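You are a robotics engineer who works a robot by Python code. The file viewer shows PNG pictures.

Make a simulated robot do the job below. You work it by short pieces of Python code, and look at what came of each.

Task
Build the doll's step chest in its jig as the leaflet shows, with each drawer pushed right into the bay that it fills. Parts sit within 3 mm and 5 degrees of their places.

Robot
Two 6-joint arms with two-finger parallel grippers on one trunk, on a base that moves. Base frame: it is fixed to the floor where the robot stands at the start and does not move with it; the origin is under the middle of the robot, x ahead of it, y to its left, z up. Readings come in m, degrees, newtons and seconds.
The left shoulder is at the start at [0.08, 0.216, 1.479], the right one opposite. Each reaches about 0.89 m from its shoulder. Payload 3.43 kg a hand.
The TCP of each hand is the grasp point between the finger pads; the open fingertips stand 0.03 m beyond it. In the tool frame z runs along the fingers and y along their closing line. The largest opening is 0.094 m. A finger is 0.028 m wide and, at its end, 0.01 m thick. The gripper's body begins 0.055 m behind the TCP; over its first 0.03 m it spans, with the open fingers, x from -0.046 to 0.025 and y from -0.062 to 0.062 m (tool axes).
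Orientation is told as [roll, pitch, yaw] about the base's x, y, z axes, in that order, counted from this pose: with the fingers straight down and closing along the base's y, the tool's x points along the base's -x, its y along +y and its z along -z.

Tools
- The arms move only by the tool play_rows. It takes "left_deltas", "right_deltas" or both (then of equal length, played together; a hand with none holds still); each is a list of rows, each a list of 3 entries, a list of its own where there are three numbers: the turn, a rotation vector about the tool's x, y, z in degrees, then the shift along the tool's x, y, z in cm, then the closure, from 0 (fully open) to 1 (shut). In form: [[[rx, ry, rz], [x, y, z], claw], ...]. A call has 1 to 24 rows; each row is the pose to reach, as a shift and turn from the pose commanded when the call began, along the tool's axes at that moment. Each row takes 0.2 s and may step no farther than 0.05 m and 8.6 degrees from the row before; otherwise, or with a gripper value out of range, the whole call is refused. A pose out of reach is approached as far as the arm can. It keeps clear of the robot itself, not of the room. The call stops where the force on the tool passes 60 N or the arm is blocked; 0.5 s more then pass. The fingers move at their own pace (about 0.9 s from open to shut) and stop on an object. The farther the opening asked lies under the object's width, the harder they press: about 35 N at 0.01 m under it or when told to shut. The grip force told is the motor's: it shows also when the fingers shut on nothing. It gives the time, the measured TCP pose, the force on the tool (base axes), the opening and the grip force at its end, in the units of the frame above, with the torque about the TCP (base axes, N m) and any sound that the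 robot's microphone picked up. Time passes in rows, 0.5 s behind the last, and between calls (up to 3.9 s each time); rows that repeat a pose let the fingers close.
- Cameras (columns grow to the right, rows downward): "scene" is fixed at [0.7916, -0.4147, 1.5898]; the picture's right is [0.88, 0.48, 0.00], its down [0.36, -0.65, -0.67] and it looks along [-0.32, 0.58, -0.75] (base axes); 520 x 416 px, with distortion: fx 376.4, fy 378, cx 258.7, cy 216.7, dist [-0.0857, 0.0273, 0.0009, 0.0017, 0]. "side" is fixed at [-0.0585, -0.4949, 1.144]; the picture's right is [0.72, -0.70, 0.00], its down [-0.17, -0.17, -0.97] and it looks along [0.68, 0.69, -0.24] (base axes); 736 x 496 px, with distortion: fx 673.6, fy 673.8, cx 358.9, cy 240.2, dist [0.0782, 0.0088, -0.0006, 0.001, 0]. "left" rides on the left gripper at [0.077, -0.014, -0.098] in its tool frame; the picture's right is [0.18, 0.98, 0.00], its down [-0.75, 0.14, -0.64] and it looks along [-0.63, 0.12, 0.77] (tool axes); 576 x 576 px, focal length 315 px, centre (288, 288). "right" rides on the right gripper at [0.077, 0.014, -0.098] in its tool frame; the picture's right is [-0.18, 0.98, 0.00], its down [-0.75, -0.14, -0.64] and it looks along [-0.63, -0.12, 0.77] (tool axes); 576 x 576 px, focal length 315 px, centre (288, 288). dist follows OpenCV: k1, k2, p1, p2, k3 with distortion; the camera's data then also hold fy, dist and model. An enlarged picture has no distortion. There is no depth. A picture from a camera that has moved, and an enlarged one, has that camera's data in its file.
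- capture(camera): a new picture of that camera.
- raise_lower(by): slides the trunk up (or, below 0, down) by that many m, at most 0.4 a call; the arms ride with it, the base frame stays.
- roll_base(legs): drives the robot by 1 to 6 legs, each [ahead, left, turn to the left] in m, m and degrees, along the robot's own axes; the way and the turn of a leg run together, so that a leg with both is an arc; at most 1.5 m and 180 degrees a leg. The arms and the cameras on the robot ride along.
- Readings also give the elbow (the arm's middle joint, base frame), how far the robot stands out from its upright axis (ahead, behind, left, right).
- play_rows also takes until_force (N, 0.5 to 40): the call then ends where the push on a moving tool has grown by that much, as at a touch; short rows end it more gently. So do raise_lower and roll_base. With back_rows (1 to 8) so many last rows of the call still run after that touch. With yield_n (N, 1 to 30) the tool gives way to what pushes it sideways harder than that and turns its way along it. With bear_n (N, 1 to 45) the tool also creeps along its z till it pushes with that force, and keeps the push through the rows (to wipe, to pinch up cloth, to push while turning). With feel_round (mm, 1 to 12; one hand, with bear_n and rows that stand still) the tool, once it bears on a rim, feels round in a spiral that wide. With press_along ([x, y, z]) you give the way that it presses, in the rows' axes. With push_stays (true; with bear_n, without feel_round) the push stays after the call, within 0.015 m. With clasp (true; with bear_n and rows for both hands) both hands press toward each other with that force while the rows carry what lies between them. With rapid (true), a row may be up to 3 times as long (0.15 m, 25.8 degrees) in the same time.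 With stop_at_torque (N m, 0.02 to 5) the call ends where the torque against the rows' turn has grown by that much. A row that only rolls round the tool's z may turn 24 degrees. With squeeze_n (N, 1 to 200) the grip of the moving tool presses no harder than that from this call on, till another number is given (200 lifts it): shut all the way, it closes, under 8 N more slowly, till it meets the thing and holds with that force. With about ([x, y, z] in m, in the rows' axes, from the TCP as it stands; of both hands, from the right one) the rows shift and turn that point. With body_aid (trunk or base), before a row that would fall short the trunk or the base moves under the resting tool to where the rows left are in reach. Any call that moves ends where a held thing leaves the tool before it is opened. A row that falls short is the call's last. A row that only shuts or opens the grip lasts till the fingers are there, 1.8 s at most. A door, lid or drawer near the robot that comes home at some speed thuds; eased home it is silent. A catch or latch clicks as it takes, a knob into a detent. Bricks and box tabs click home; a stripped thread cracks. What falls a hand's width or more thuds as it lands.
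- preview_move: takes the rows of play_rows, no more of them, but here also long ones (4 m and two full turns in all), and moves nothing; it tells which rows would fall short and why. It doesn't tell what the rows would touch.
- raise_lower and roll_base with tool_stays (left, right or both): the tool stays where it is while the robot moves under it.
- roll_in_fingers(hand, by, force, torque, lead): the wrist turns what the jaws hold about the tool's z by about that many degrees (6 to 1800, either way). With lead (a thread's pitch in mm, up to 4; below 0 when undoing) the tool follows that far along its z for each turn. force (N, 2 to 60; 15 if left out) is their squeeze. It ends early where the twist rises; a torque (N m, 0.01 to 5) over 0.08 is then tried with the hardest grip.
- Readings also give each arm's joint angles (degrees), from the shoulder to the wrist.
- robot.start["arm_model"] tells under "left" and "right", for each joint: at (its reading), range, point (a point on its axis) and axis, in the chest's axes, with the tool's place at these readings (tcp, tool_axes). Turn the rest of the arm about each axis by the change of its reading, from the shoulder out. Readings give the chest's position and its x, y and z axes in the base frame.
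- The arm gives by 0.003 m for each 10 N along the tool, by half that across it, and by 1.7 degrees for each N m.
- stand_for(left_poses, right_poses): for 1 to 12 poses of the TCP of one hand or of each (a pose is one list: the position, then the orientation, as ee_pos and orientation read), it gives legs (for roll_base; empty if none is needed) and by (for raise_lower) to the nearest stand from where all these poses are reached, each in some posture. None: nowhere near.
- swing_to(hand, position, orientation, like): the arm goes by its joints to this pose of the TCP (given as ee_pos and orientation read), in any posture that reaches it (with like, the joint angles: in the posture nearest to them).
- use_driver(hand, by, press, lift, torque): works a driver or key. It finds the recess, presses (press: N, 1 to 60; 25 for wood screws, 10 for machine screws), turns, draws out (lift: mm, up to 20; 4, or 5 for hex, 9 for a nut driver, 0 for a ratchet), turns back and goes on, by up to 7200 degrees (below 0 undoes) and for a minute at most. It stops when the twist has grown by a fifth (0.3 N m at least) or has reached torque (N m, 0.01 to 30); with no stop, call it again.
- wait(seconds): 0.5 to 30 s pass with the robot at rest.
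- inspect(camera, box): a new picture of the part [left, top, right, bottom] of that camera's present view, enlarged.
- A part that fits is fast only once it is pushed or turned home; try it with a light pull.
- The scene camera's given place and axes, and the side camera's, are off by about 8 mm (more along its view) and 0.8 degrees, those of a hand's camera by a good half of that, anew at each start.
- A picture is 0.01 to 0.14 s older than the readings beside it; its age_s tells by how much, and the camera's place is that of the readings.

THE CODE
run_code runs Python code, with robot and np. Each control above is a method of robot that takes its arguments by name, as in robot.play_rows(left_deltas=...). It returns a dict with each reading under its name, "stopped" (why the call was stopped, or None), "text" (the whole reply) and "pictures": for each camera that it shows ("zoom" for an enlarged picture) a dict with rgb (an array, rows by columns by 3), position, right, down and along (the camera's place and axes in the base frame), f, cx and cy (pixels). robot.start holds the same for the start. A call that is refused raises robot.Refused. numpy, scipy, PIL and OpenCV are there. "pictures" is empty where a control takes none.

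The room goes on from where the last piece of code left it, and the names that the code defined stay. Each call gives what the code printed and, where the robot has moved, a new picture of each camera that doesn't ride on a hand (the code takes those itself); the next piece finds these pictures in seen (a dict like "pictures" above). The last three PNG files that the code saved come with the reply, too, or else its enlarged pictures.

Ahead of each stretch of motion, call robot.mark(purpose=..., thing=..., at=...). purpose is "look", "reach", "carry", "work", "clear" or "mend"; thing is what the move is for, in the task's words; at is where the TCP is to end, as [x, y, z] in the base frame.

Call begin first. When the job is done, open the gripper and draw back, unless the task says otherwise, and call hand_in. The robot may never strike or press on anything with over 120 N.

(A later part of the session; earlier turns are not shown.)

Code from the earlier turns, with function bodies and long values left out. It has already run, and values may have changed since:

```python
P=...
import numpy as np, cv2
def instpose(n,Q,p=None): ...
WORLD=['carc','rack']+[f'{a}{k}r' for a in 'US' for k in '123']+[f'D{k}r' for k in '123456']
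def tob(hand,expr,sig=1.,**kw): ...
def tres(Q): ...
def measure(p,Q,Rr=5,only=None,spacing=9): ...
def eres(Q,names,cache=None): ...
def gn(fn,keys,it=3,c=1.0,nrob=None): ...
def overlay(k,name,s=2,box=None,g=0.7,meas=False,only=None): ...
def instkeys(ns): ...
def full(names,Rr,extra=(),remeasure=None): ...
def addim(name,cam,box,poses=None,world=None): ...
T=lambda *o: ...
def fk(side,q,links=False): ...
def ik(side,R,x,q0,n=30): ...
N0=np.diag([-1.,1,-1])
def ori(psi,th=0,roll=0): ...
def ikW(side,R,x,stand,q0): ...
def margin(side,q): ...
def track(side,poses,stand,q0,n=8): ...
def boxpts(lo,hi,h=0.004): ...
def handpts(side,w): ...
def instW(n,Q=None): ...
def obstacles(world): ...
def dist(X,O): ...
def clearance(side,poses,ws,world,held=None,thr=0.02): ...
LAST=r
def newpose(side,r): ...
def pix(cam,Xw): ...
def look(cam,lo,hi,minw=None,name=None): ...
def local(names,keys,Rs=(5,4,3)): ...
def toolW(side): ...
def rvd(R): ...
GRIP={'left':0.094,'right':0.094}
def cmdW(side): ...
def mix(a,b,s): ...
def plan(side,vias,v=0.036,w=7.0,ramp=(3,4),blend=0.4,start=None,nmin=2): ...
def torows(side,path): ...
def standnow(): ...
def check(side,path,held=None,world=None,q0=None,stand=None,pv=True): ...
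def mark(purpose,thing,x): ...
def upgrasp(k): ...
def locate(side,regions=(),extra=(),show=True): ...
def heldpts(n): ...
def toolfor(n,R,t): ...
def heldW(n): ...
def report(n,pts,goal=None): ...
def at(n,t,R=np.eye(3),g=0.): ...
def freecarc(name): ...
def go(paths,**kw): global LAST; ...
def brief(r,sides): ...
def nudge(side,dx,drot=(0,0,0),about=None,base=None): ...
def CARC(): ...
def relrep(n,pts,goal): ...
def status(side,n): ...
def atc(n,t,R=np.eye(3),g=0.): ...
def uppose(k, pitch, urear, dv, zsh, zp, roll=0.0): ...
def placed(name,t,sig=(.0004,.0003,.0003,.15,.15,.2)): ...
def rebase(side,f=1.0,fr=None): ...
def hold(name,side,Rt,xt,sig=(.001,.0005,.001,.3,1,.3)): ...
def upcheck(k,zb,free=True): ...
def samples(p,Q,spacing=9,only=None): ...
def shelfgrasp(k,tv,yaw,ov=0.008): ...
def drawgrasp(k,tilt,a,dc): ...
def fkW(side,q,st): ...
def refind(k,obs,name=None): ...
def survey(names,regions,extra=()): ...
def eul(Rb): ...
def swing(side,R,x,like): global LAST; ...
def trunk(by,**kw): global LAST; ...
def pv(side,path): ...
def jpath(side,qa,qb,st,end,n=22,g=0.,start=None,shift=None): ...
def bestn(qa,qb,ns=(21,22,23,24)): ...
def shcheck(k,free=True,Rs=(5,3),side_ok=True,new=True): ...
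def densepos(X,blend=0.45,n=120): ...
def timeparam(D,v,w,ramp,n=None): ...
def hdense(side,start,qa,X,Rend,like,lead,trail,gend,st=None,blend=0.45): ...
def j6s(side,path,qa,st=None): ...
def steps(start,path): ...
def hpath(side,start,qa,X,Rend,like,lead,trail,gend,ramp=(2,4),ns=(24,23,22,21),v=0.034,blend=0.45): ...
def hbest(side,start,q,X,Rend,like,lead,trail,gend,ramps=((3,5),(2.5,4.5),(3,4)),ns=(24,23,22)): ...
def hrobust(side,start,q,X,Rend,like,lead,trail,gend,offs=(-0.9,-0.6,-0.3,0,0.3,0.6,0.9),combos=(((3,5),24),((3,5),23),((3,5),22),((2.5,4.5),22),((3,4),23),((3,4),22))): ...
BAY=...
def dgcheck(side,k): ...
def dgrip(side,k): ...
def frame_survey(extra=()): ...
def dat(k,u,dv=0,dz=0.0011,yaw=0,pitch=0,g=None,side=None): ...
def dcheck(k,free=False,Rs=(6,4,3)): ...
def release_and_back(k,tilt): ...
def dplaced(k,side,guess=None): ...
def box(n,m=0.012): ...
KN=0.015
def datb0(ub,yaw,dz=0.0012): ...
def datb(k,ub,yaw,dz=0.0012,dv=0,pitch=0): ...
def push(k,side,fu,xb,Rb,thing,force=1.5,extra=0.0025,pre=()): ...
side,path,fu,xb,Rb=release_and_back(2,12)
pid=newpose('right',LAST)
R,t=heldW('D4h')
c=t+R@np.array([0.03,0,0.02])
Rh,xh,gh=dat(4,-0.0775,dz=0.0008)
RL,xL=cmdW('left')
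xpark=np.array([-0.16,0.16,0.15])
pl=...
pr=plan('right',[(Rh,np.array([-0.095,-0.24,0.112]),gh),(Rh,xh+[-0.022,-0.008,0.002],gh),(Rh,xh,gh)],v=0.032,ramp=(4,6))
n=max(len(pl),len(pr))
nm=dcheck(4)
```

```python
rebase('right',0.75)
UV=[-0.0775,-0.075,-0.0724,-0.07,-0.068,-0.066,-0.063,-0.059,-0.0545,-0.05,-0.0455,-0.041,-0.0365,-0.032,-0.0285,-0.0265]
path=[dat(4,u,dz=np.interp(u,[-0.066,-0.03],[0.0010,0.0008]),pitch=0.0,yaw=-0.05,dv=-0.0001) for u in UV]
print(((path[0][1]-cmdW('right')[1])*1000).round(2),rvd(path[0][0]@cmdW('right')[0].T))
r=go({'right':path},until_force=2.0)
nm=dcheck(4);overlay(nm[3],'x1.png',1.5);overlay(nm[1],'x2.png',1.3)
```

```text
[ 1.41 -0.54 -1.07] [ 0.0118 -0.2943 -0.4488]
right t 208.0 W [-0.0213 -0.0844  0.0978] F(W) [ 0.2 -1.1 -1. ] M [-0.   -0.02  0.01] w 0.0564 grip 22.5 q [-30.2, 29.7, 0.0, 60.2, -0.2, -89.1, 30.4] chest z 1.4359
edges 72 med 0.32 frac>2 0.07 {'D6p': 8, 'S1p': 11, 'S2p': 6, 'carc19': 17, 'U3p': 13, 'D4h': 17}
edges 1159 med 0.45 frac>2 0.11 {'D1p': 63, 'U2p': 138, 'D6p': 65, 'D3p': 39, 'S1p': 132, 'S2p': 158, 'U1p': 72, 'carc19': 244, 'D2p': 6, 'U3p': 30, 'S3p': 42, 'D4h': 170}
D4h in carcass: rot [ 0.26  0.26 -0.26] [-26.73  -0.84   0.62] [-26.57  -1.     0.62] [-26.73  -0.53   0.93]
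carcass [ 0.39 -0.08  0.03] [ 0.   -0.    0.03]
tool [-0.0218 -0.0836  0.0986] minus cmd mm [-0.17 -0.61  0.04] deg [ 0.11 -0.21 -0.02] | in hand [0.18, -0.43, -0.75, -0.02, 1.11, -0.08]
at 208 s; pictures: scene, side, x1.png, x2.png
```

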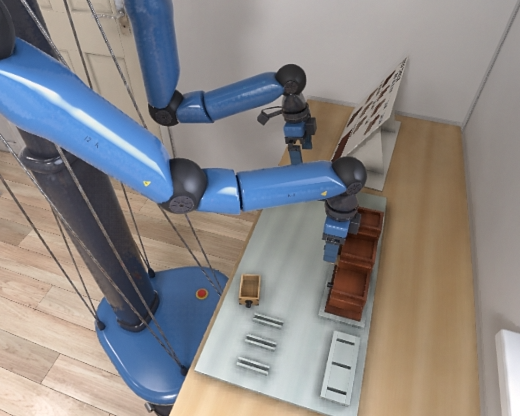

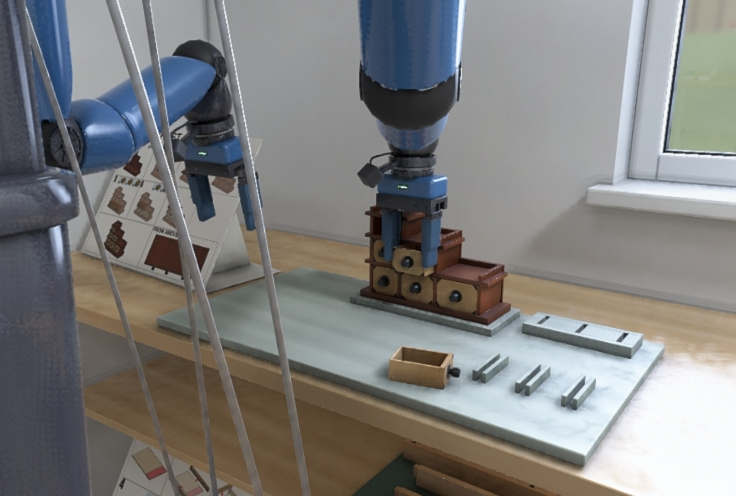

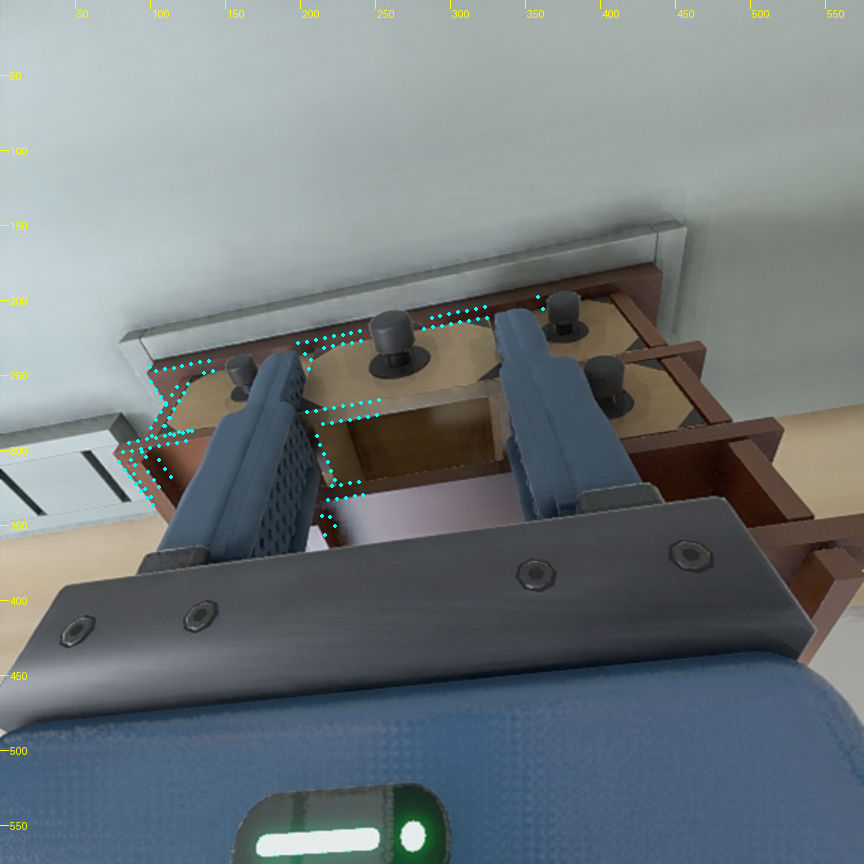

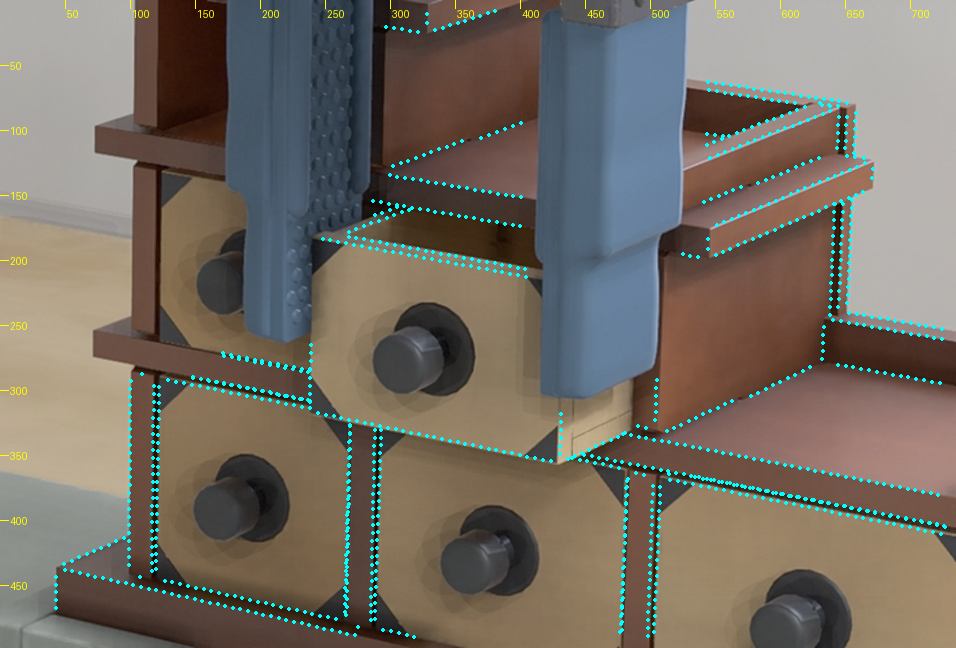

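```python
mark('clear','middle right drawer',(-0.066,BAY[4][0],0.094))
side,path,fu,xb,Rb=release_and_back(4,12)
print([(p[1].round(4).tolist(),round(p[2],3)) for p in path])
print(clearance('right',[p[:2] for p in path],P['d4w']+0.012,WORLD,None,0.012))
print(clearance('right',[(Rb,np.array([0.0033-KN-fu,xb[1],xb[2]]))],0.004,[w for w in WORLD if w!='D4p'],None,0.02))
r=go({side:path})
nm=dplaced(4,'right');overlay(nm[1],'x2.png',1.3)
```

```text
right t 208.8 W [-0.021  -0.0844  0.0977] F(W) [-0.1 -1.5  0.4] M [-0.01 -0.02  0.03] w 0.0692 grip 0.0 q [-30.2, 29.8, 0.0, 60.1, -0.2, -89.0, 30.4] chest z 1.4359
[([-0.0251, -0.083, 0.0985], 0.069), ([-0.0337, -0.083, 0.0985], 0.069), ([-0.0445, -0.083, 0.0978], 0.069), ([-0.0558, -0.083, 0.0957], 0.0), ([-0.0634, -0.0829, 0.0942], 0.0), ([-0.0656, -0.0829, 0.0937], 0.0), ([-0.0656, -0.0829, 0.0937], 0.0)]
{('fing', 'D4p'): (5.9, 0), ('fing', 'D2p'): (7.4, 0), ('fing', 'S2p'): (8.9, 0), ('fing', 'U1p'): (8.9, 0), ('fing', 'U2p'): (9.8, 0), ('fing', 'S3p'): (10.4, 0)}
{('fing', 'S2p'): (14.7, 0), ('fing', 'U1p'): (18.5, 0), ('fing', 'U2p'): (18.9, 0), ('body', 'U1p'): (19.2, 0), ('fing', 'S1p'): (19.3, 0)}
right t 210.4 W [-0.0652 -0.0825  0.0936] F(W) [0.3 0.2 0.1] M [ 0.    0.02 -0.01] w 0.0 grip 24.5 q [-35.6, 16.7, 0.0, 78.8, -7.0, -85.5, 35.3] chest z 1.4359
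edges 131 med 0.45 frac>2 0.18 {'D1p': 10, 'D6p': 14, 'D3p': 3, 'S1p': 30, 'U1p': 11, 'carc19': 32, 'D2p': 5, 'U3p': 17, 'D4p': 9}
edges 1122 med 0.44 frac>2 0.08 {'D1p': 109, 'D6p': 82, 'U2p': 90, 'D3p': 49, 'S1p': 153, 'S2p': 97, 'U1p': 100, 'carc19': 274, 'D2p': 29, 'U3p': 41, 'D4p': 98}
D4p in carcass: rot [-0.01  0.35 -0.37] [-26.11  -0.27   0.26] [-25.89  -0.26   0.26]
tool [-0.0653 -0.0831  0.0944] minus cmd [ 0.37 -0.17  0.65]
at 210 s; pictures: scene, side, x2.png
```

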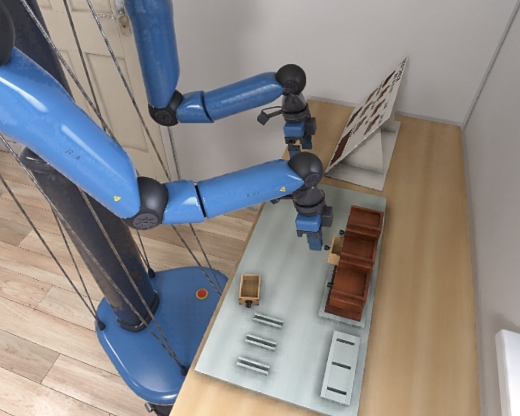

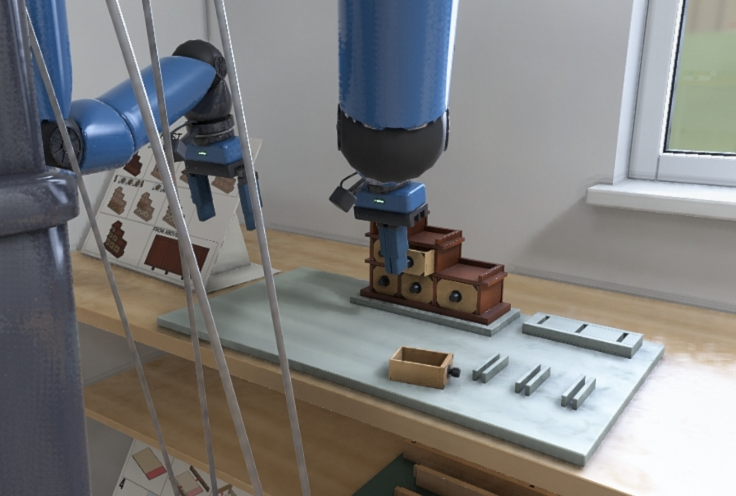

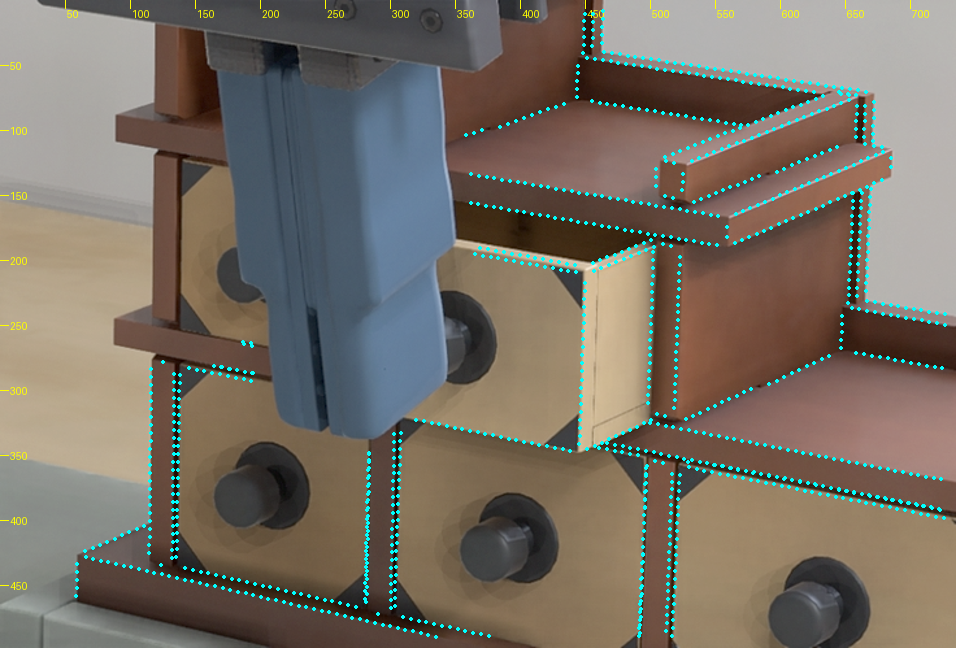

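```python
r=push(4,side,fu,xb,Rb,'middle right drawer',force=1.5,extra=0.0012)
nm=dplaced(4,'right',guess=0.0009)
overlay(nm[0],'x1.png',1.5);overlay(nm[1],'x2.png',1.3)
```

```text
expected stop u -0.0331
right t 213.4 W [-0.0326 -0.0832  0.0917] F(W) [-1.3  0.1  0.4] M [0.02 0.09 0.02] w 0.0 grip 25.0 q [-33.3, 21.5, 0.0, 71.5, -6.6, -82.9, 33.3] chest z 1.4359
NOTE ["stopped in row 11 (right hand): the force on the tool changed by as much as was asked; the commanded pose now lies on the row's line, as far along as the tool got"]
edges 183 med 0.57 frac>2 0.16 {'D1p': 10, 'U2p': 4, 'D6p': 19, 'D3p': 8, 'S1p': 45, 'S2p': 12, 'U1p': 19, 'carc19': 26, 'D2p': 9, 'U3p': 25, 'D4p': 6}
edges 1392 med 0.45 frac>2 0.11 {'D1p': 103, 'U2p': 123, 'D6p': 119, 'D3p': 91, 'S1p': 269, 'S2p': 124, 'U1p': 144, 'carc19': 233, 'D2p': 52, 'U3p': 62, 'D4p': 72}
D4p in carcass: rot [ 0.09  1.05 -0.23] [ 0.36 -0.62  0.34] [ 1.01 -0.68  0.33]
tool [-0.0331 -0.0831  0.0932] minus cmd [-0.51 -0.21 -0.56]
at 213 s; pictures: scene, side, x1.png, x2.png
```

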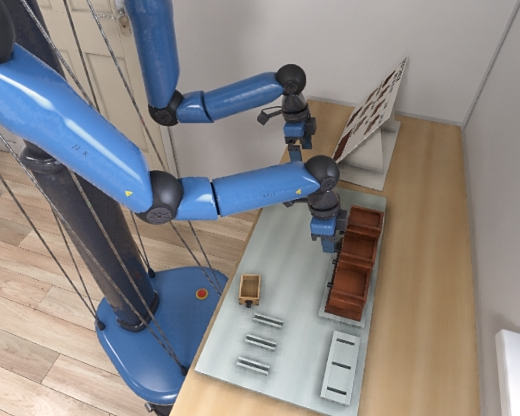

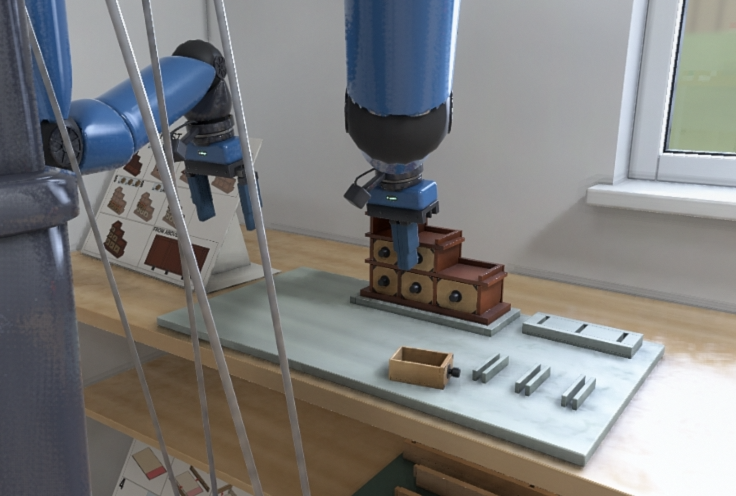

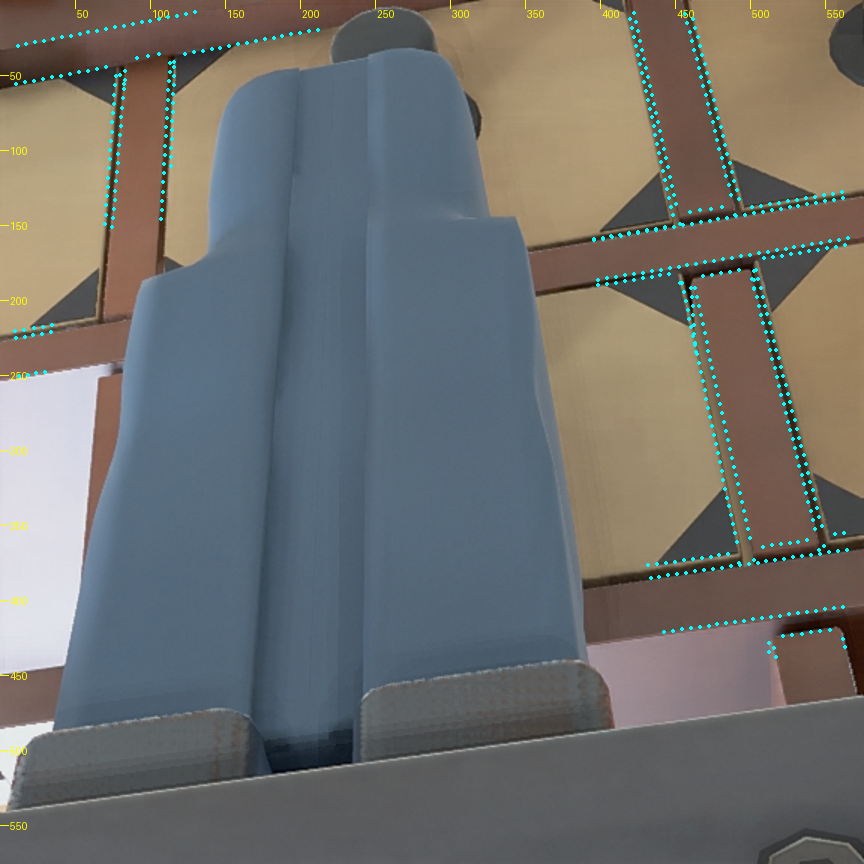

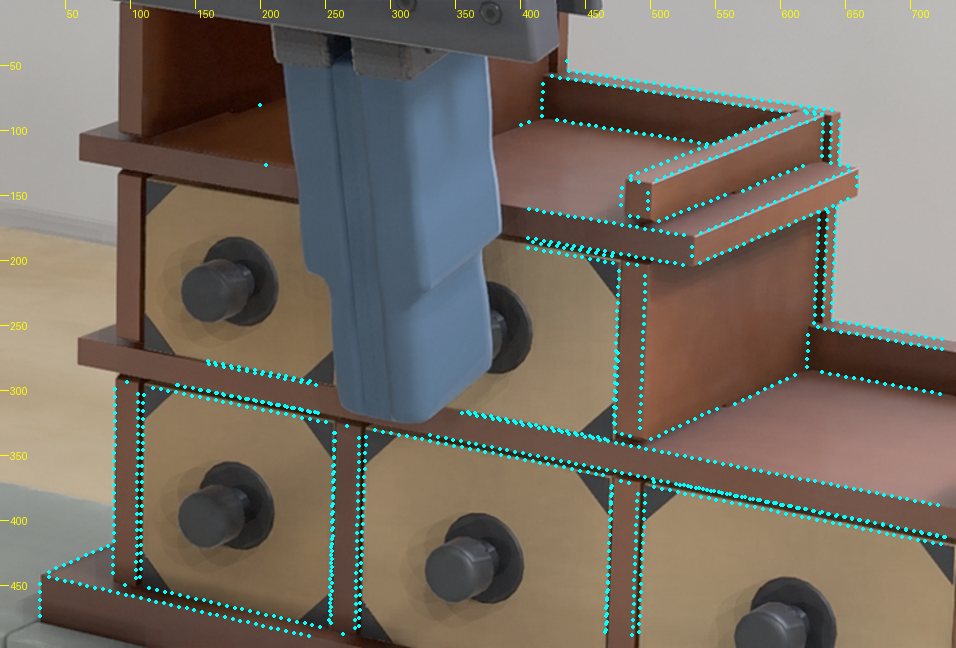

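```python
nn=survey(['D5r'],[('side',*box('D5r',0.03)),('scene',*box('D5r',0.05))])
overlay(nn[0],'x1.png',1.2);overlay(nn[1],'x2.png',1.8)
Rg,xg,hd=drawgrasp(5,0,0.0055,0.009);print(xg,hd)
R0,x0=cmdW('right');wo=P['d5w']+0.016
path=plan('right',[(R0,x0+[-0.025,-0.002,0.003],0.),(ori(55,5),np.array([-0.14,-0.18,0.11]),wo),(Rg,xg+[0,0,0.055],wo),(Rg,xg,wo)],v=0.032,w=8.0,ramp=(2,4))
q=check('right',path)
Rd,td=instW('D5r');Rrel=Rd.T@Rg;trel=Rd.T@(xg-td)
for u in (-0.1,-0.077,-0.026):
    x_=np.array([u,BAY[5][0],BAY[5][1]+0.001])+trel
    print(u,clearance('right',[(Rrel,x_)],P['d5w']+0.012,[w for w in WORLD if w!='D5r'],None,0.015),ikW('right',Rrel,x_,standnow(),np.array(LAST['right_joint angles']))[0].round(0))
```

```text
edges 241 med 0.16 frac>2 0.04 {'D5r': 239, 'carc19': 2}
D5r [-0.1812 -0.2367 -0.0218] moved mm [-0.3  1.4 -0.1] deg [ 0.  0. -0.]
[-0.1826 -0.2313  0.0147] 104.07733089950575
rows 18 q_end [-22.  -5.   0.  91.   0. -87. -83.] margin 16.4 err 0.0000 maxdq 9
clear {('fing', 'mat'): (6.4, 17), ('fing', 'D4p'): (6.8, 0), ('fing', 'D5r'): (8.0, 15)}
preview: every row is in reach
-0.1 {} [-40.  25.   0.  74.   0. -99.  40.]
-0.077 {} [-38.  29.   0.  68.   0. -97.  38.]
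-0.026 {('fing', 'S3p'): (4.5, 0), ('fing', 'U1p'): (4.6, 0), ('fing', 'carc19'): (4.9, 0), ('fing', 'S2p'): (9.6, 0)} [-35.  37.   0.  54.   0. -91.  35.]
at 213 s; pictures: scene, side, x1.png, x2.png
```

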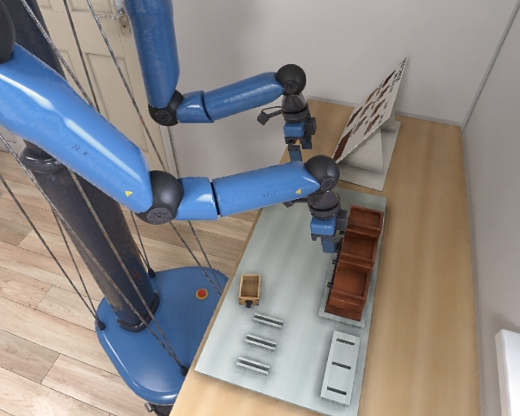

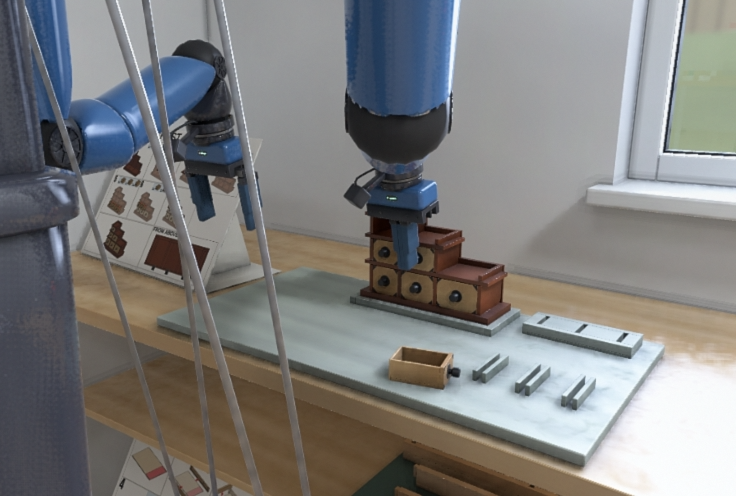

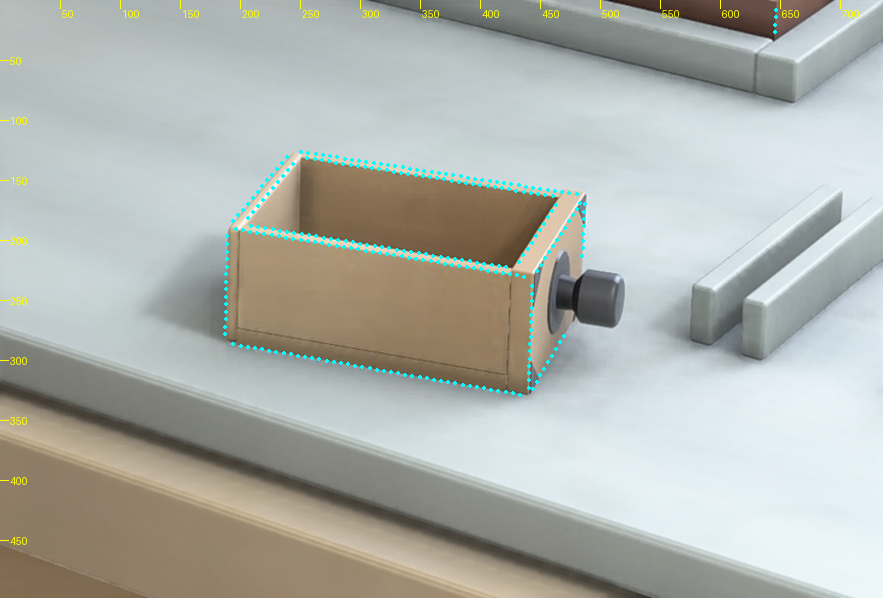

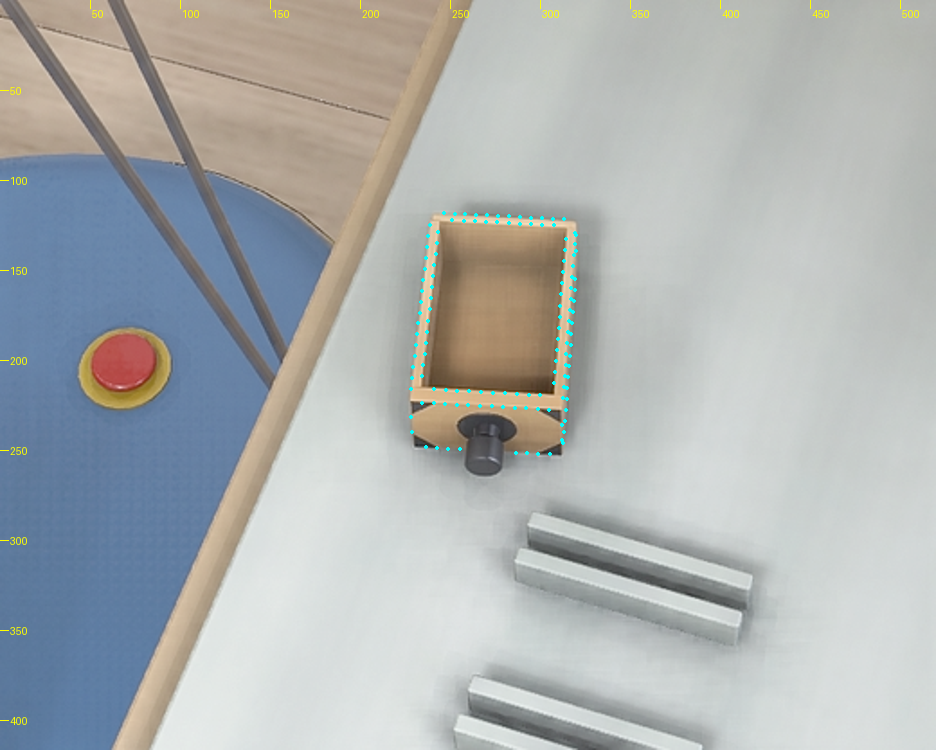

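```python
Rg,xg,hd=drawgrasp(5,0,0.0055,0.0095)
path=plan('right',[(R0,x0+[-0.025,-0.002,0.003],0.),(ori(55,5),np.array([-0.14,-0.18,0.11]),wo),(Rg,xg+[0,0,0.055],wo),(Rg,xg,wo)],v=0.032,w=8.0,ramp=(2,4))
mark('reach','top drawer',xg)
r=go({'right':path})
pid,nm=dgcheck('right',5)
```

```text
right t 217.3 W [-0.1827 -0.2319  0.0146] F(W) [ 0.4  0.9 -0.4] M [0.   0.01 0.02] w 0.0627 grip 0.0 q [-21.6, -4.5, 0.0, 91.5, -0.2, -87.0, -82.5] chest z 1.4359
edges 56 med 0.33 frac>2 0.00 {'D5r': 53, 'carc19': 2, 'D3p': 1}
edges 309 med 0.36 frac>2 0.01 {'D5r': 306, 'carc19': 2, 'D3p': 1}
tool [-0.1807 -0.232   0.0153] minus cmd mm [ 1.83 -0.71  0.18] deg [-0.25 -0.04 -0.12] | vision-reading [0.95, -0.02, 0.06, 0.0, -0.0, 0.0]
tcp in drawer [ 0.0044 -0.0016  0.0372] rot [ 0.02  0.25 -0.12]
at 217 s; pictures: scene, side, x1.png
```

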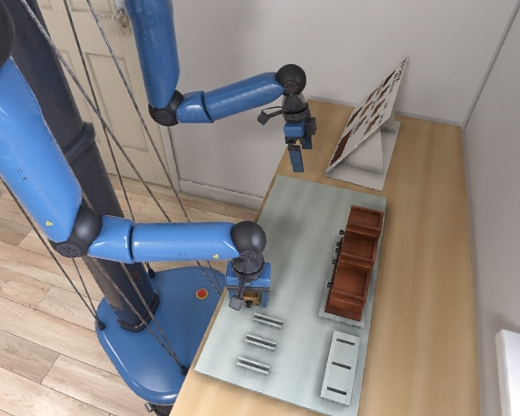

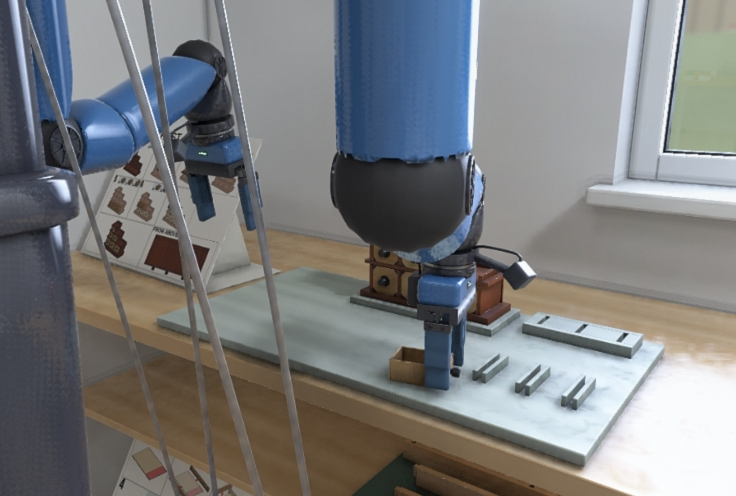

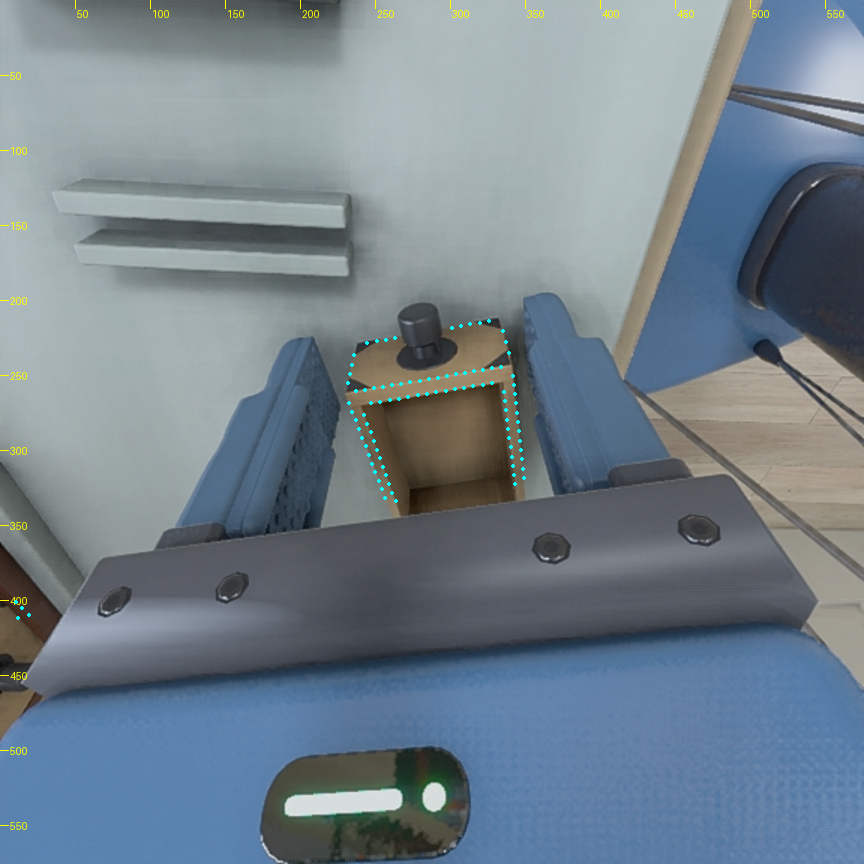

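```python
r=dgrip('right',5)
assert abs(r['right_width']-P['d5w'])<0.003
Rh,xh,gh=dat(5,-0.0775,dz=0.0003,pitch=-0.4,dv=-0.0005);print(xh)
R0,x0=cmdW('right');g=GRIP['right']
path=plan('right',[(ori(102),x0+[0,0.003,0.05],g),(ori(40),np.array([-0.145,-0.11,0.125]),g),(Rh,xh+[-0.028,-0.006,0.001],g),(Rh,xh,g)],v=0.032,w=7.5,ramp=(3,6))
q=check('right',path,held=heldpts('D5h'))
mark('carry','top drawer',dat(5,-0.026)[1])
r=go({'right':path})
nm=dcheck(5);overlay(nm[0],'x1.png',1.5);overlay(nm[1],'x2.png',1.3);overlay(nm[2],'x3.png',1.5)
```

```text
right t 218.8 W [-0.1825 -0.2318  0.0146] F(W) [-0.5 -0.4 -0.5] M [-0.01 -0.02  0.  ] w 0.0464 grip 21.4 q [-21.7, -4.5, 0.0, 91.5, -0.2, -87.0, -82.4] chest z 1.4359
[-0.073  -0.0247  0.133 ]
rows 20 q_end [-39.  28.   0.  69.  -0. -97.  38.] margin 11.3 err 0.0000 maxdq 9
clear {('held', 'mat'): (7.5, 0), ('held', 'U1p'): (8.3, 19), ('held', 'S2p'): (8.4, 19), ('held', 'S3p'): (8.7, 19), ('held', 'carc19'): (8.7, 19)}
preview: every row is in reach
right t 223.0 W [-0.0737 -0.0241  0.1322] F(W) [-0.4 -0.9  0.2] M [ 0.03 -0.03 -0.05] w 0.0464 grip 20.3 q [-38.7, 27.6, 0.0, 69.7, -0.5, -96.9, 38.3] chest z 1.4359
edges 57 med 0.67 frac>2 0.12 {'D6p': 6, 'S1p': 16, 'carc19': 5, 'U3p': 10, 'D5h': 20}
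edges 1002 med 0.55 frac>2 0.12 {'D1p': 30, 'D6p': 14, 'D3p': 4, 'S1p': 92, 'S2p': 109, 'U1p': 152, 'carc19': 139, 'D2p': 30, 'U3p': 27, 'D5h': 226, 'S3p': 131, 'D4p': 48}
D5h in carcass: rot [-0.23 -0.21  0.48] [-77.94  -0.57   0.6 ] [-78.04  -0.46   0.6 ] [-77.94  -1.14   0.35]
carcass [ 0.39 -0.08  0.03] [ 0.   -0.    0.03]
tool [-0.0736 -0.0251  0.1324] minus cmd mm [-0.59 -0.37 -0.59] deg [-0.17 -0.32  0.2 ] | in hand [0.05, -0.15, -0.66, 0.06, 0.52, -0.28]
at 223 s; pictures: scene, side, x1.png, x2.png, x3.png
```

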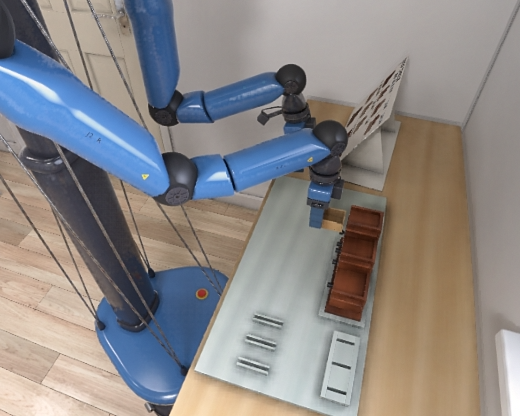

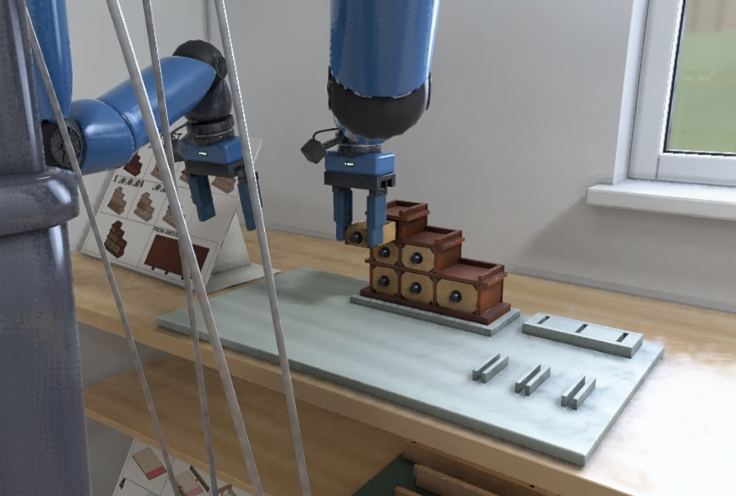

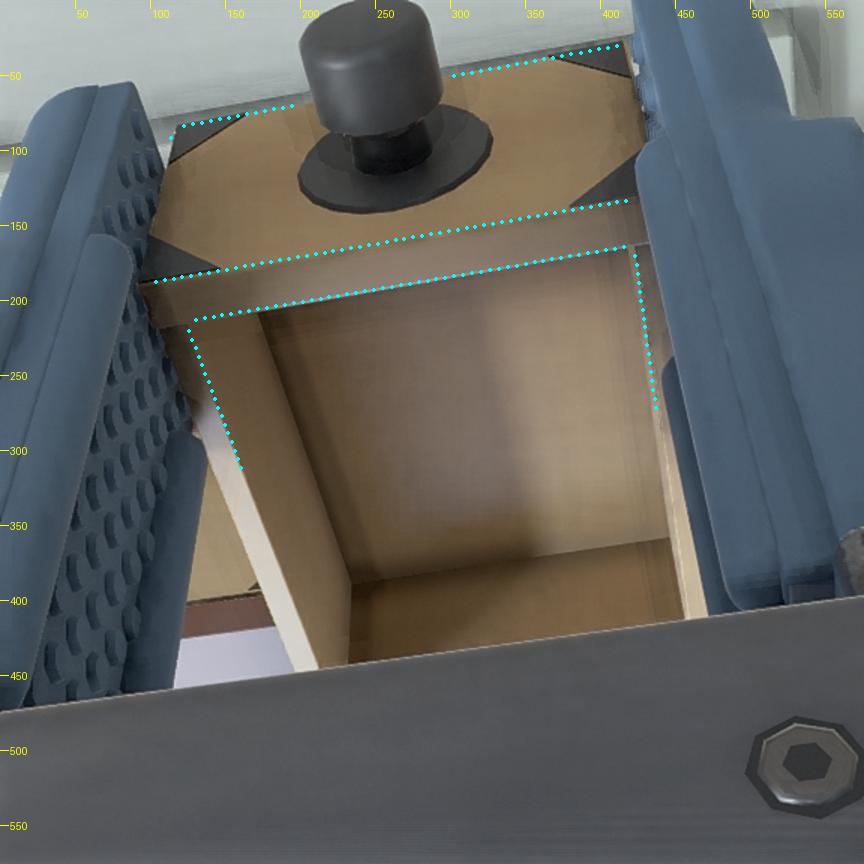

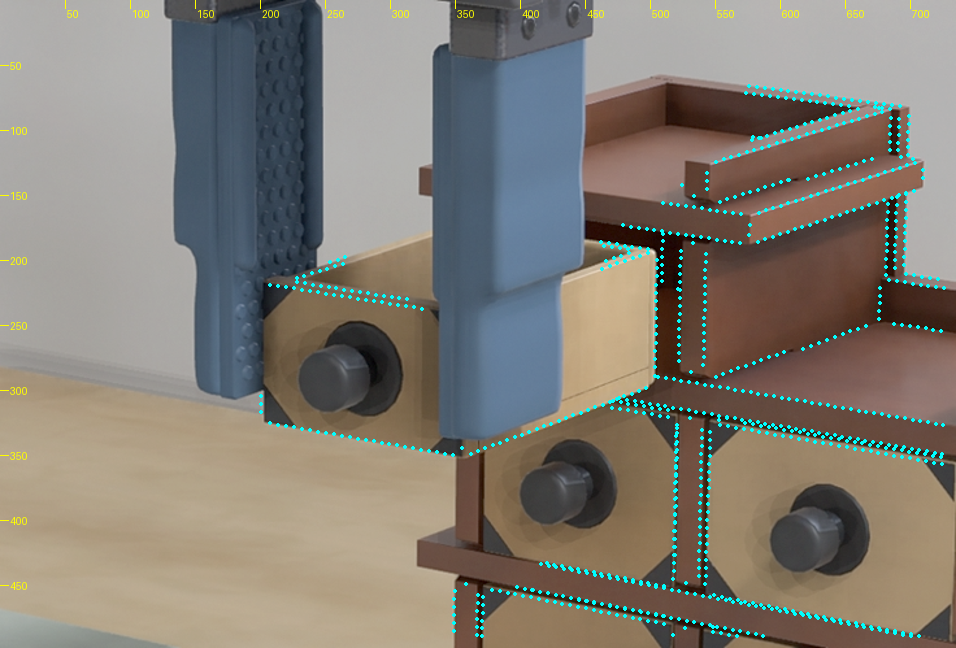

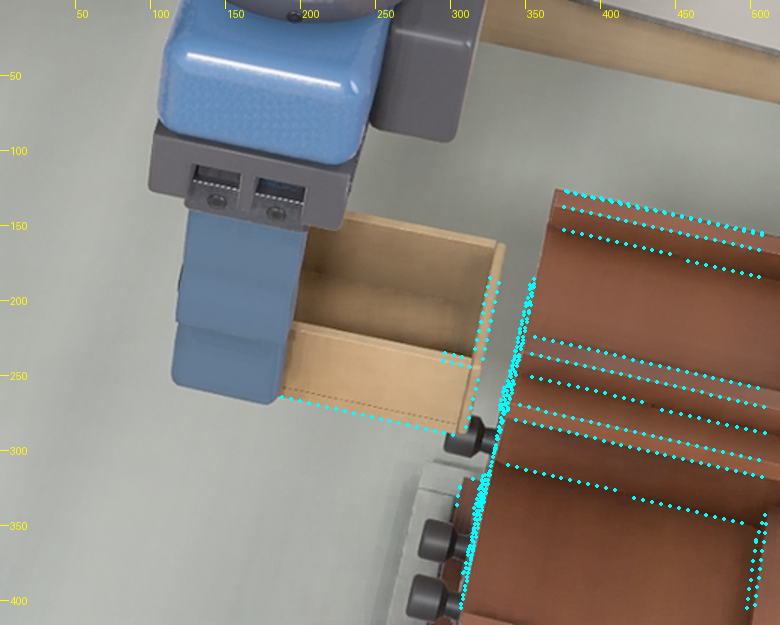

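```python
rebase('right',0.6)
UV=[-0.0765,-0.0745,-0.0724,-0.0705,-0.0688,-0.067,-0.065,-0.062,-0.058,-0.0535,-0.049,-0.0445,-0.04,-0.0355,-0.031,-0.028,-0.0263]
path=[dat(5,u,dz=np.interp(u,[-0.066,-0.03],[0.0010,0.0008]),pitch=0.0,yaw=0.0,dv=-0.0001) for u in UV]
print(((path[0][1]-cmdW('right')[1])*1000).round(2),rvd(path[0][0]@cmdW('right')[0].T))
print(clearance('right',[p[:2] for p in path[-1:]],P['d5w']+0.012,[w for w in WORLD if w!='D5h'],None,0.012))
r=go({'right':path},until_force=1.8)
nm=dcheck(5);overlay(nm[3],'x1.png',1.5);overlay(nm[1],'x2.png',1.3)
```

```text
[1.33 0.71 0.4 ] [ 0.1634  0.078  -0.3978]
{('fing', 'S3p'): (5.6, 0), ('fing', 'U1p'): (6.0, 0), ('fing', 'carc19'): (6.1, 0), ('fing', 'S2p'): (10.2, 0)}
right t 226.8 W [-0.0205 -0.0239  0.1329] F(W) [-0.4 -0.   0. ] M [-0.01  0.   -0.01] w 0.0464 grip 20.9 q [-35.4, 36.2, 0.0, 55.4, -0.5, -91.1, 35.6] chest z 1.4359
numpy/_core/fromnumeric.py:3860: RuntimeWarning: Mean of empty slice.
  return _methods._mean(a, axis=axis, dtype=dtype,
numpy/_core/_methods.py:144: RuntimeWarning: invalid value encountered in scalar divide
  ret = ret.dtype.type(ret / rcount)
code25:24: RuntimeWarning: Mean of empty slice.
  r=eres(P,names);print('edges',len(r),'med %.2f'%np.median(np.abs(r)),'frac>2 %.2f'%(np.abs(r)>2).mean(),{n:sum(len(IM[k]['meas'][n][0]) for k in names if n in IM[k]['meas']) for n in set(n for k in names for n in IM[k]['meas'])});return sd
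edges 0 med nan frac>2 nan {}
edges 728 med 0.51 frac>2 0.12 {'D1p': 18, 'U2p': 38, 'S1p': 39, 'S2p': 109, 'U1p': 144, 'carc19': 166, 'D2p': 23, 'D5h': 13, 'S3p': 133, 'D4p': 45}
D5h in carcass: rot [-0.12 -0.65 -0.36] [-25.57  -0.72   2.03] [-25.88  -0.66   2.03] [-25.56  -0.3    1.25]
carcass [ 0.39 -0.08  0.03] [ 0.   -0.    0.03]
tool [-0.021  -0.0245  0.1336] minus cmd mm [ 0.78 -0.3   0.76] deg [-0.18 -0.13 -0.06] | in hand [0.17, 0.06, -0.35, 0.0, -0.01, 0.01]
at 227 s; pictures: scene, side, x1.png, x2.png
```

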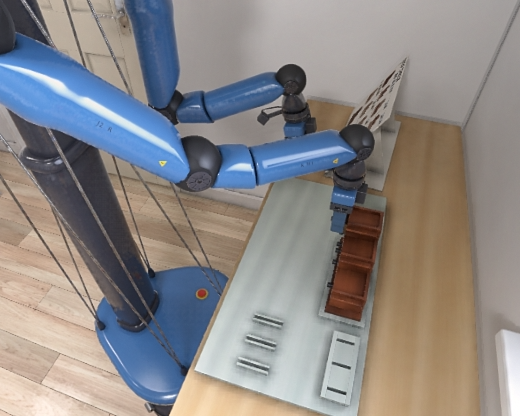

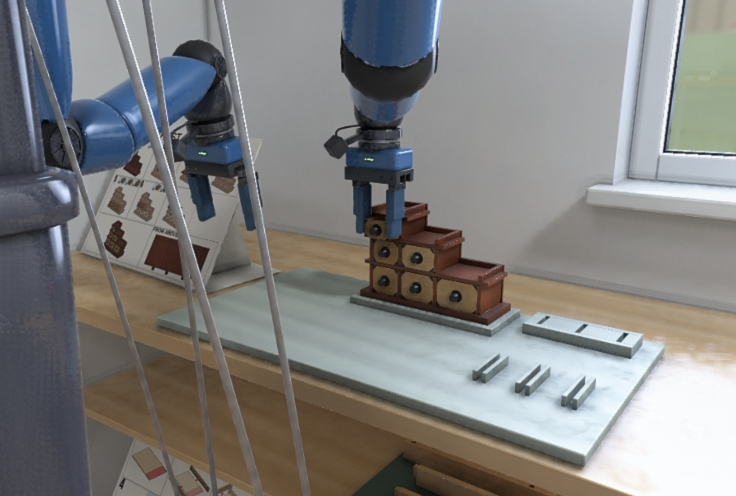

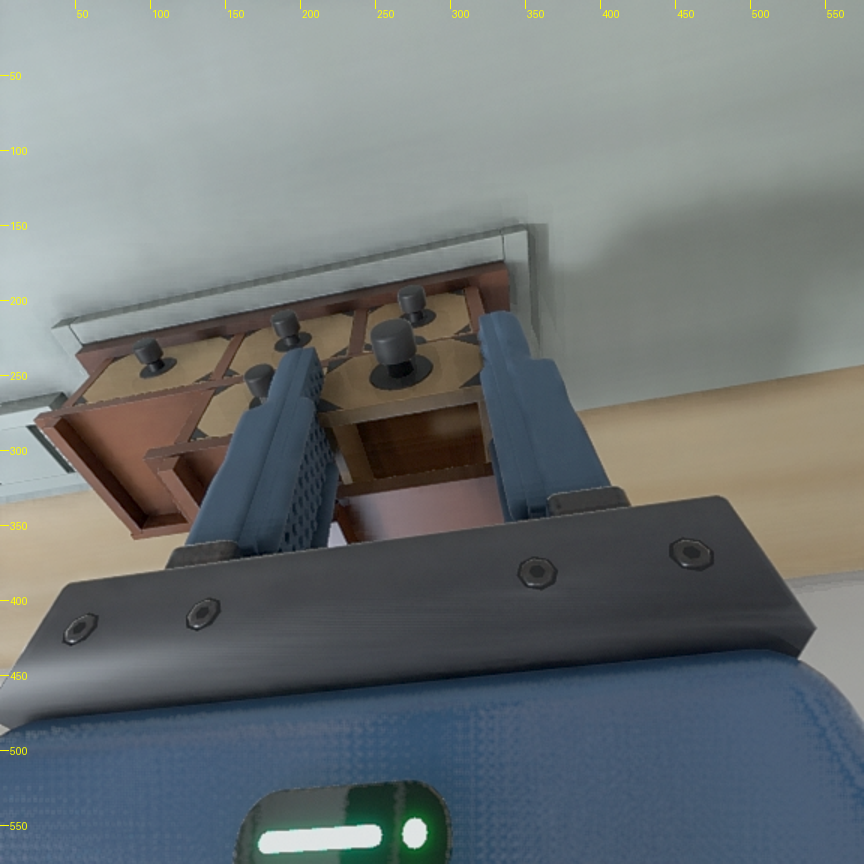

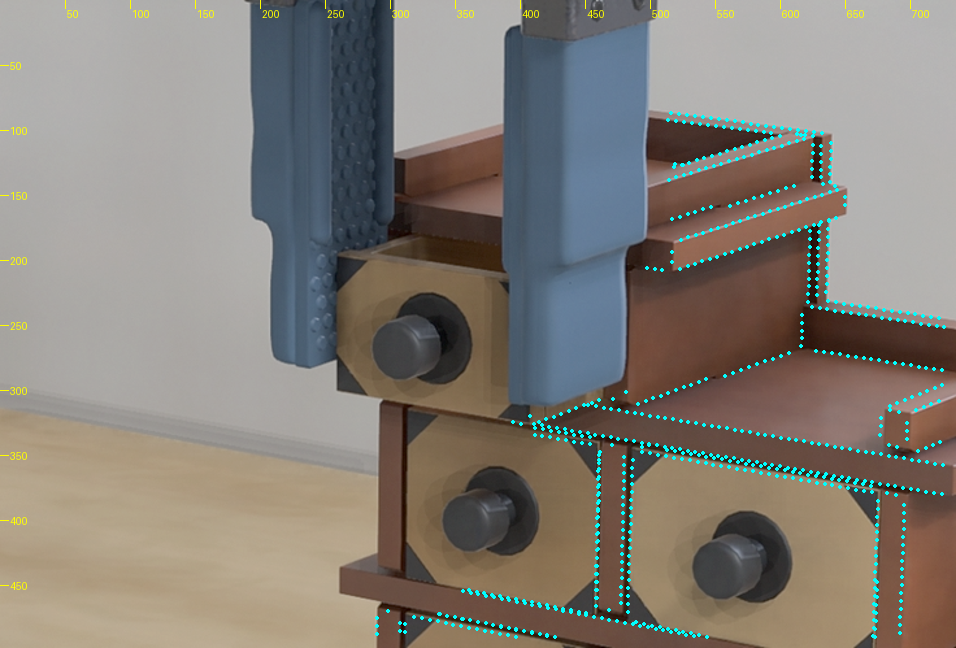

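```python
mark('clear','top drawer',(-0.06,BAY[5][0],0.131))
side,path,fu,xb,Rb=release_and_back(5,0)
print([(p[1].round(4).tolist(),round(p[2],3)) for p in path])
print(clearance('right',[p[:2] for p in path],P['d5w']+0.012,WORLD,None,0.012))
print(clearance('right',[(Rb,np.array([0.0033-KN-fu,xb[1],xb[2]]))],0.004,[w for w in WORLD if w!='D5p'],None,0.02))
r=go({side:path})
nm=dplaced(5,'right');overlay(nm[1],'x2.png',1.3)
```

```text
right t 227.5 W [-0.0202 -0.0239  0.1328] F(W) [-0.3 -0.5 -0.1] M [-0.02  0.02  0.02] w 0.0584 grip 0.0 q [-35.4, 36.2, 0.0, 55.2, -0.5, -91.0, 35.6] chest z 1.4359
[([-0.0264, -0.0242, 0.1329], 0.059), ([-0.0376, -0.0242, 0.1328], 0.059), ([-0.0492, -0.0242, 0.1317], 0.0), ([-0.0569, -0.0242, 0.1306], 0.0), ([-0.0592, -0.0242, 0.1302], 0.0), ([-0.0592, -0.0242, 0.1302], 0.0)]
{('fing', 'D5p'): (5.9, 0), ('fing', 'S3p'): (10.3, 0), ('fing', 'U1p'): (10.6, 0), ('fing', 'carc19'): (10.7, 0)}
{('fing', 'S3p'): (9.8, 0), ('fing', 'U1p'): (11.5, 0), ('fing', 'carc19'): (11.8, 0), ('fing', 'S2p'): (12.2, 0), ('fing', 'D2p'): (17.9, 0)}
right t 228.8 W [-0.0595 -0.0247  0.1294] F(W) [0.3 0.3 0.4] M [0.01 0.01 0.  ] w 0.0 grip 26.7 q [-37.5, 30.3, 0.0, 64.9, 0.1, -95.2, 37.8] chest z 1.4359
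edges 67 med 0.87 frac>2 0.22 {'D1p': 2, 'U2p': 4, 'D6p': 16, 'D3p': 5, 'S1p': 16, 'carc19': 16, 'U3p': 8}
edges 604 med 0.62 frac>2 0.08 {'D1p': 22, 'U2p': 34, 'D6p': 26, 'D3p': 6, 'S1p': 58, 'S2p': 68, 'U1p': 89, 'carc19': 131, 'D2p': 31, 'U3p': 16, 'D5p': 26, 'S3p': 52, 'D4p': 45}
D5p in carcass: rot [-0.02  0.14 -0.01] [-24.91  -0.05  -0.  ] [-24.84  -0.04  -0.  ]
tool [-0.0578 -0.0249  0.1299] minus cmd [ 1.32 -0.76 -0.3 ]
at 229 s; pictures: scene, side, x2.png
```

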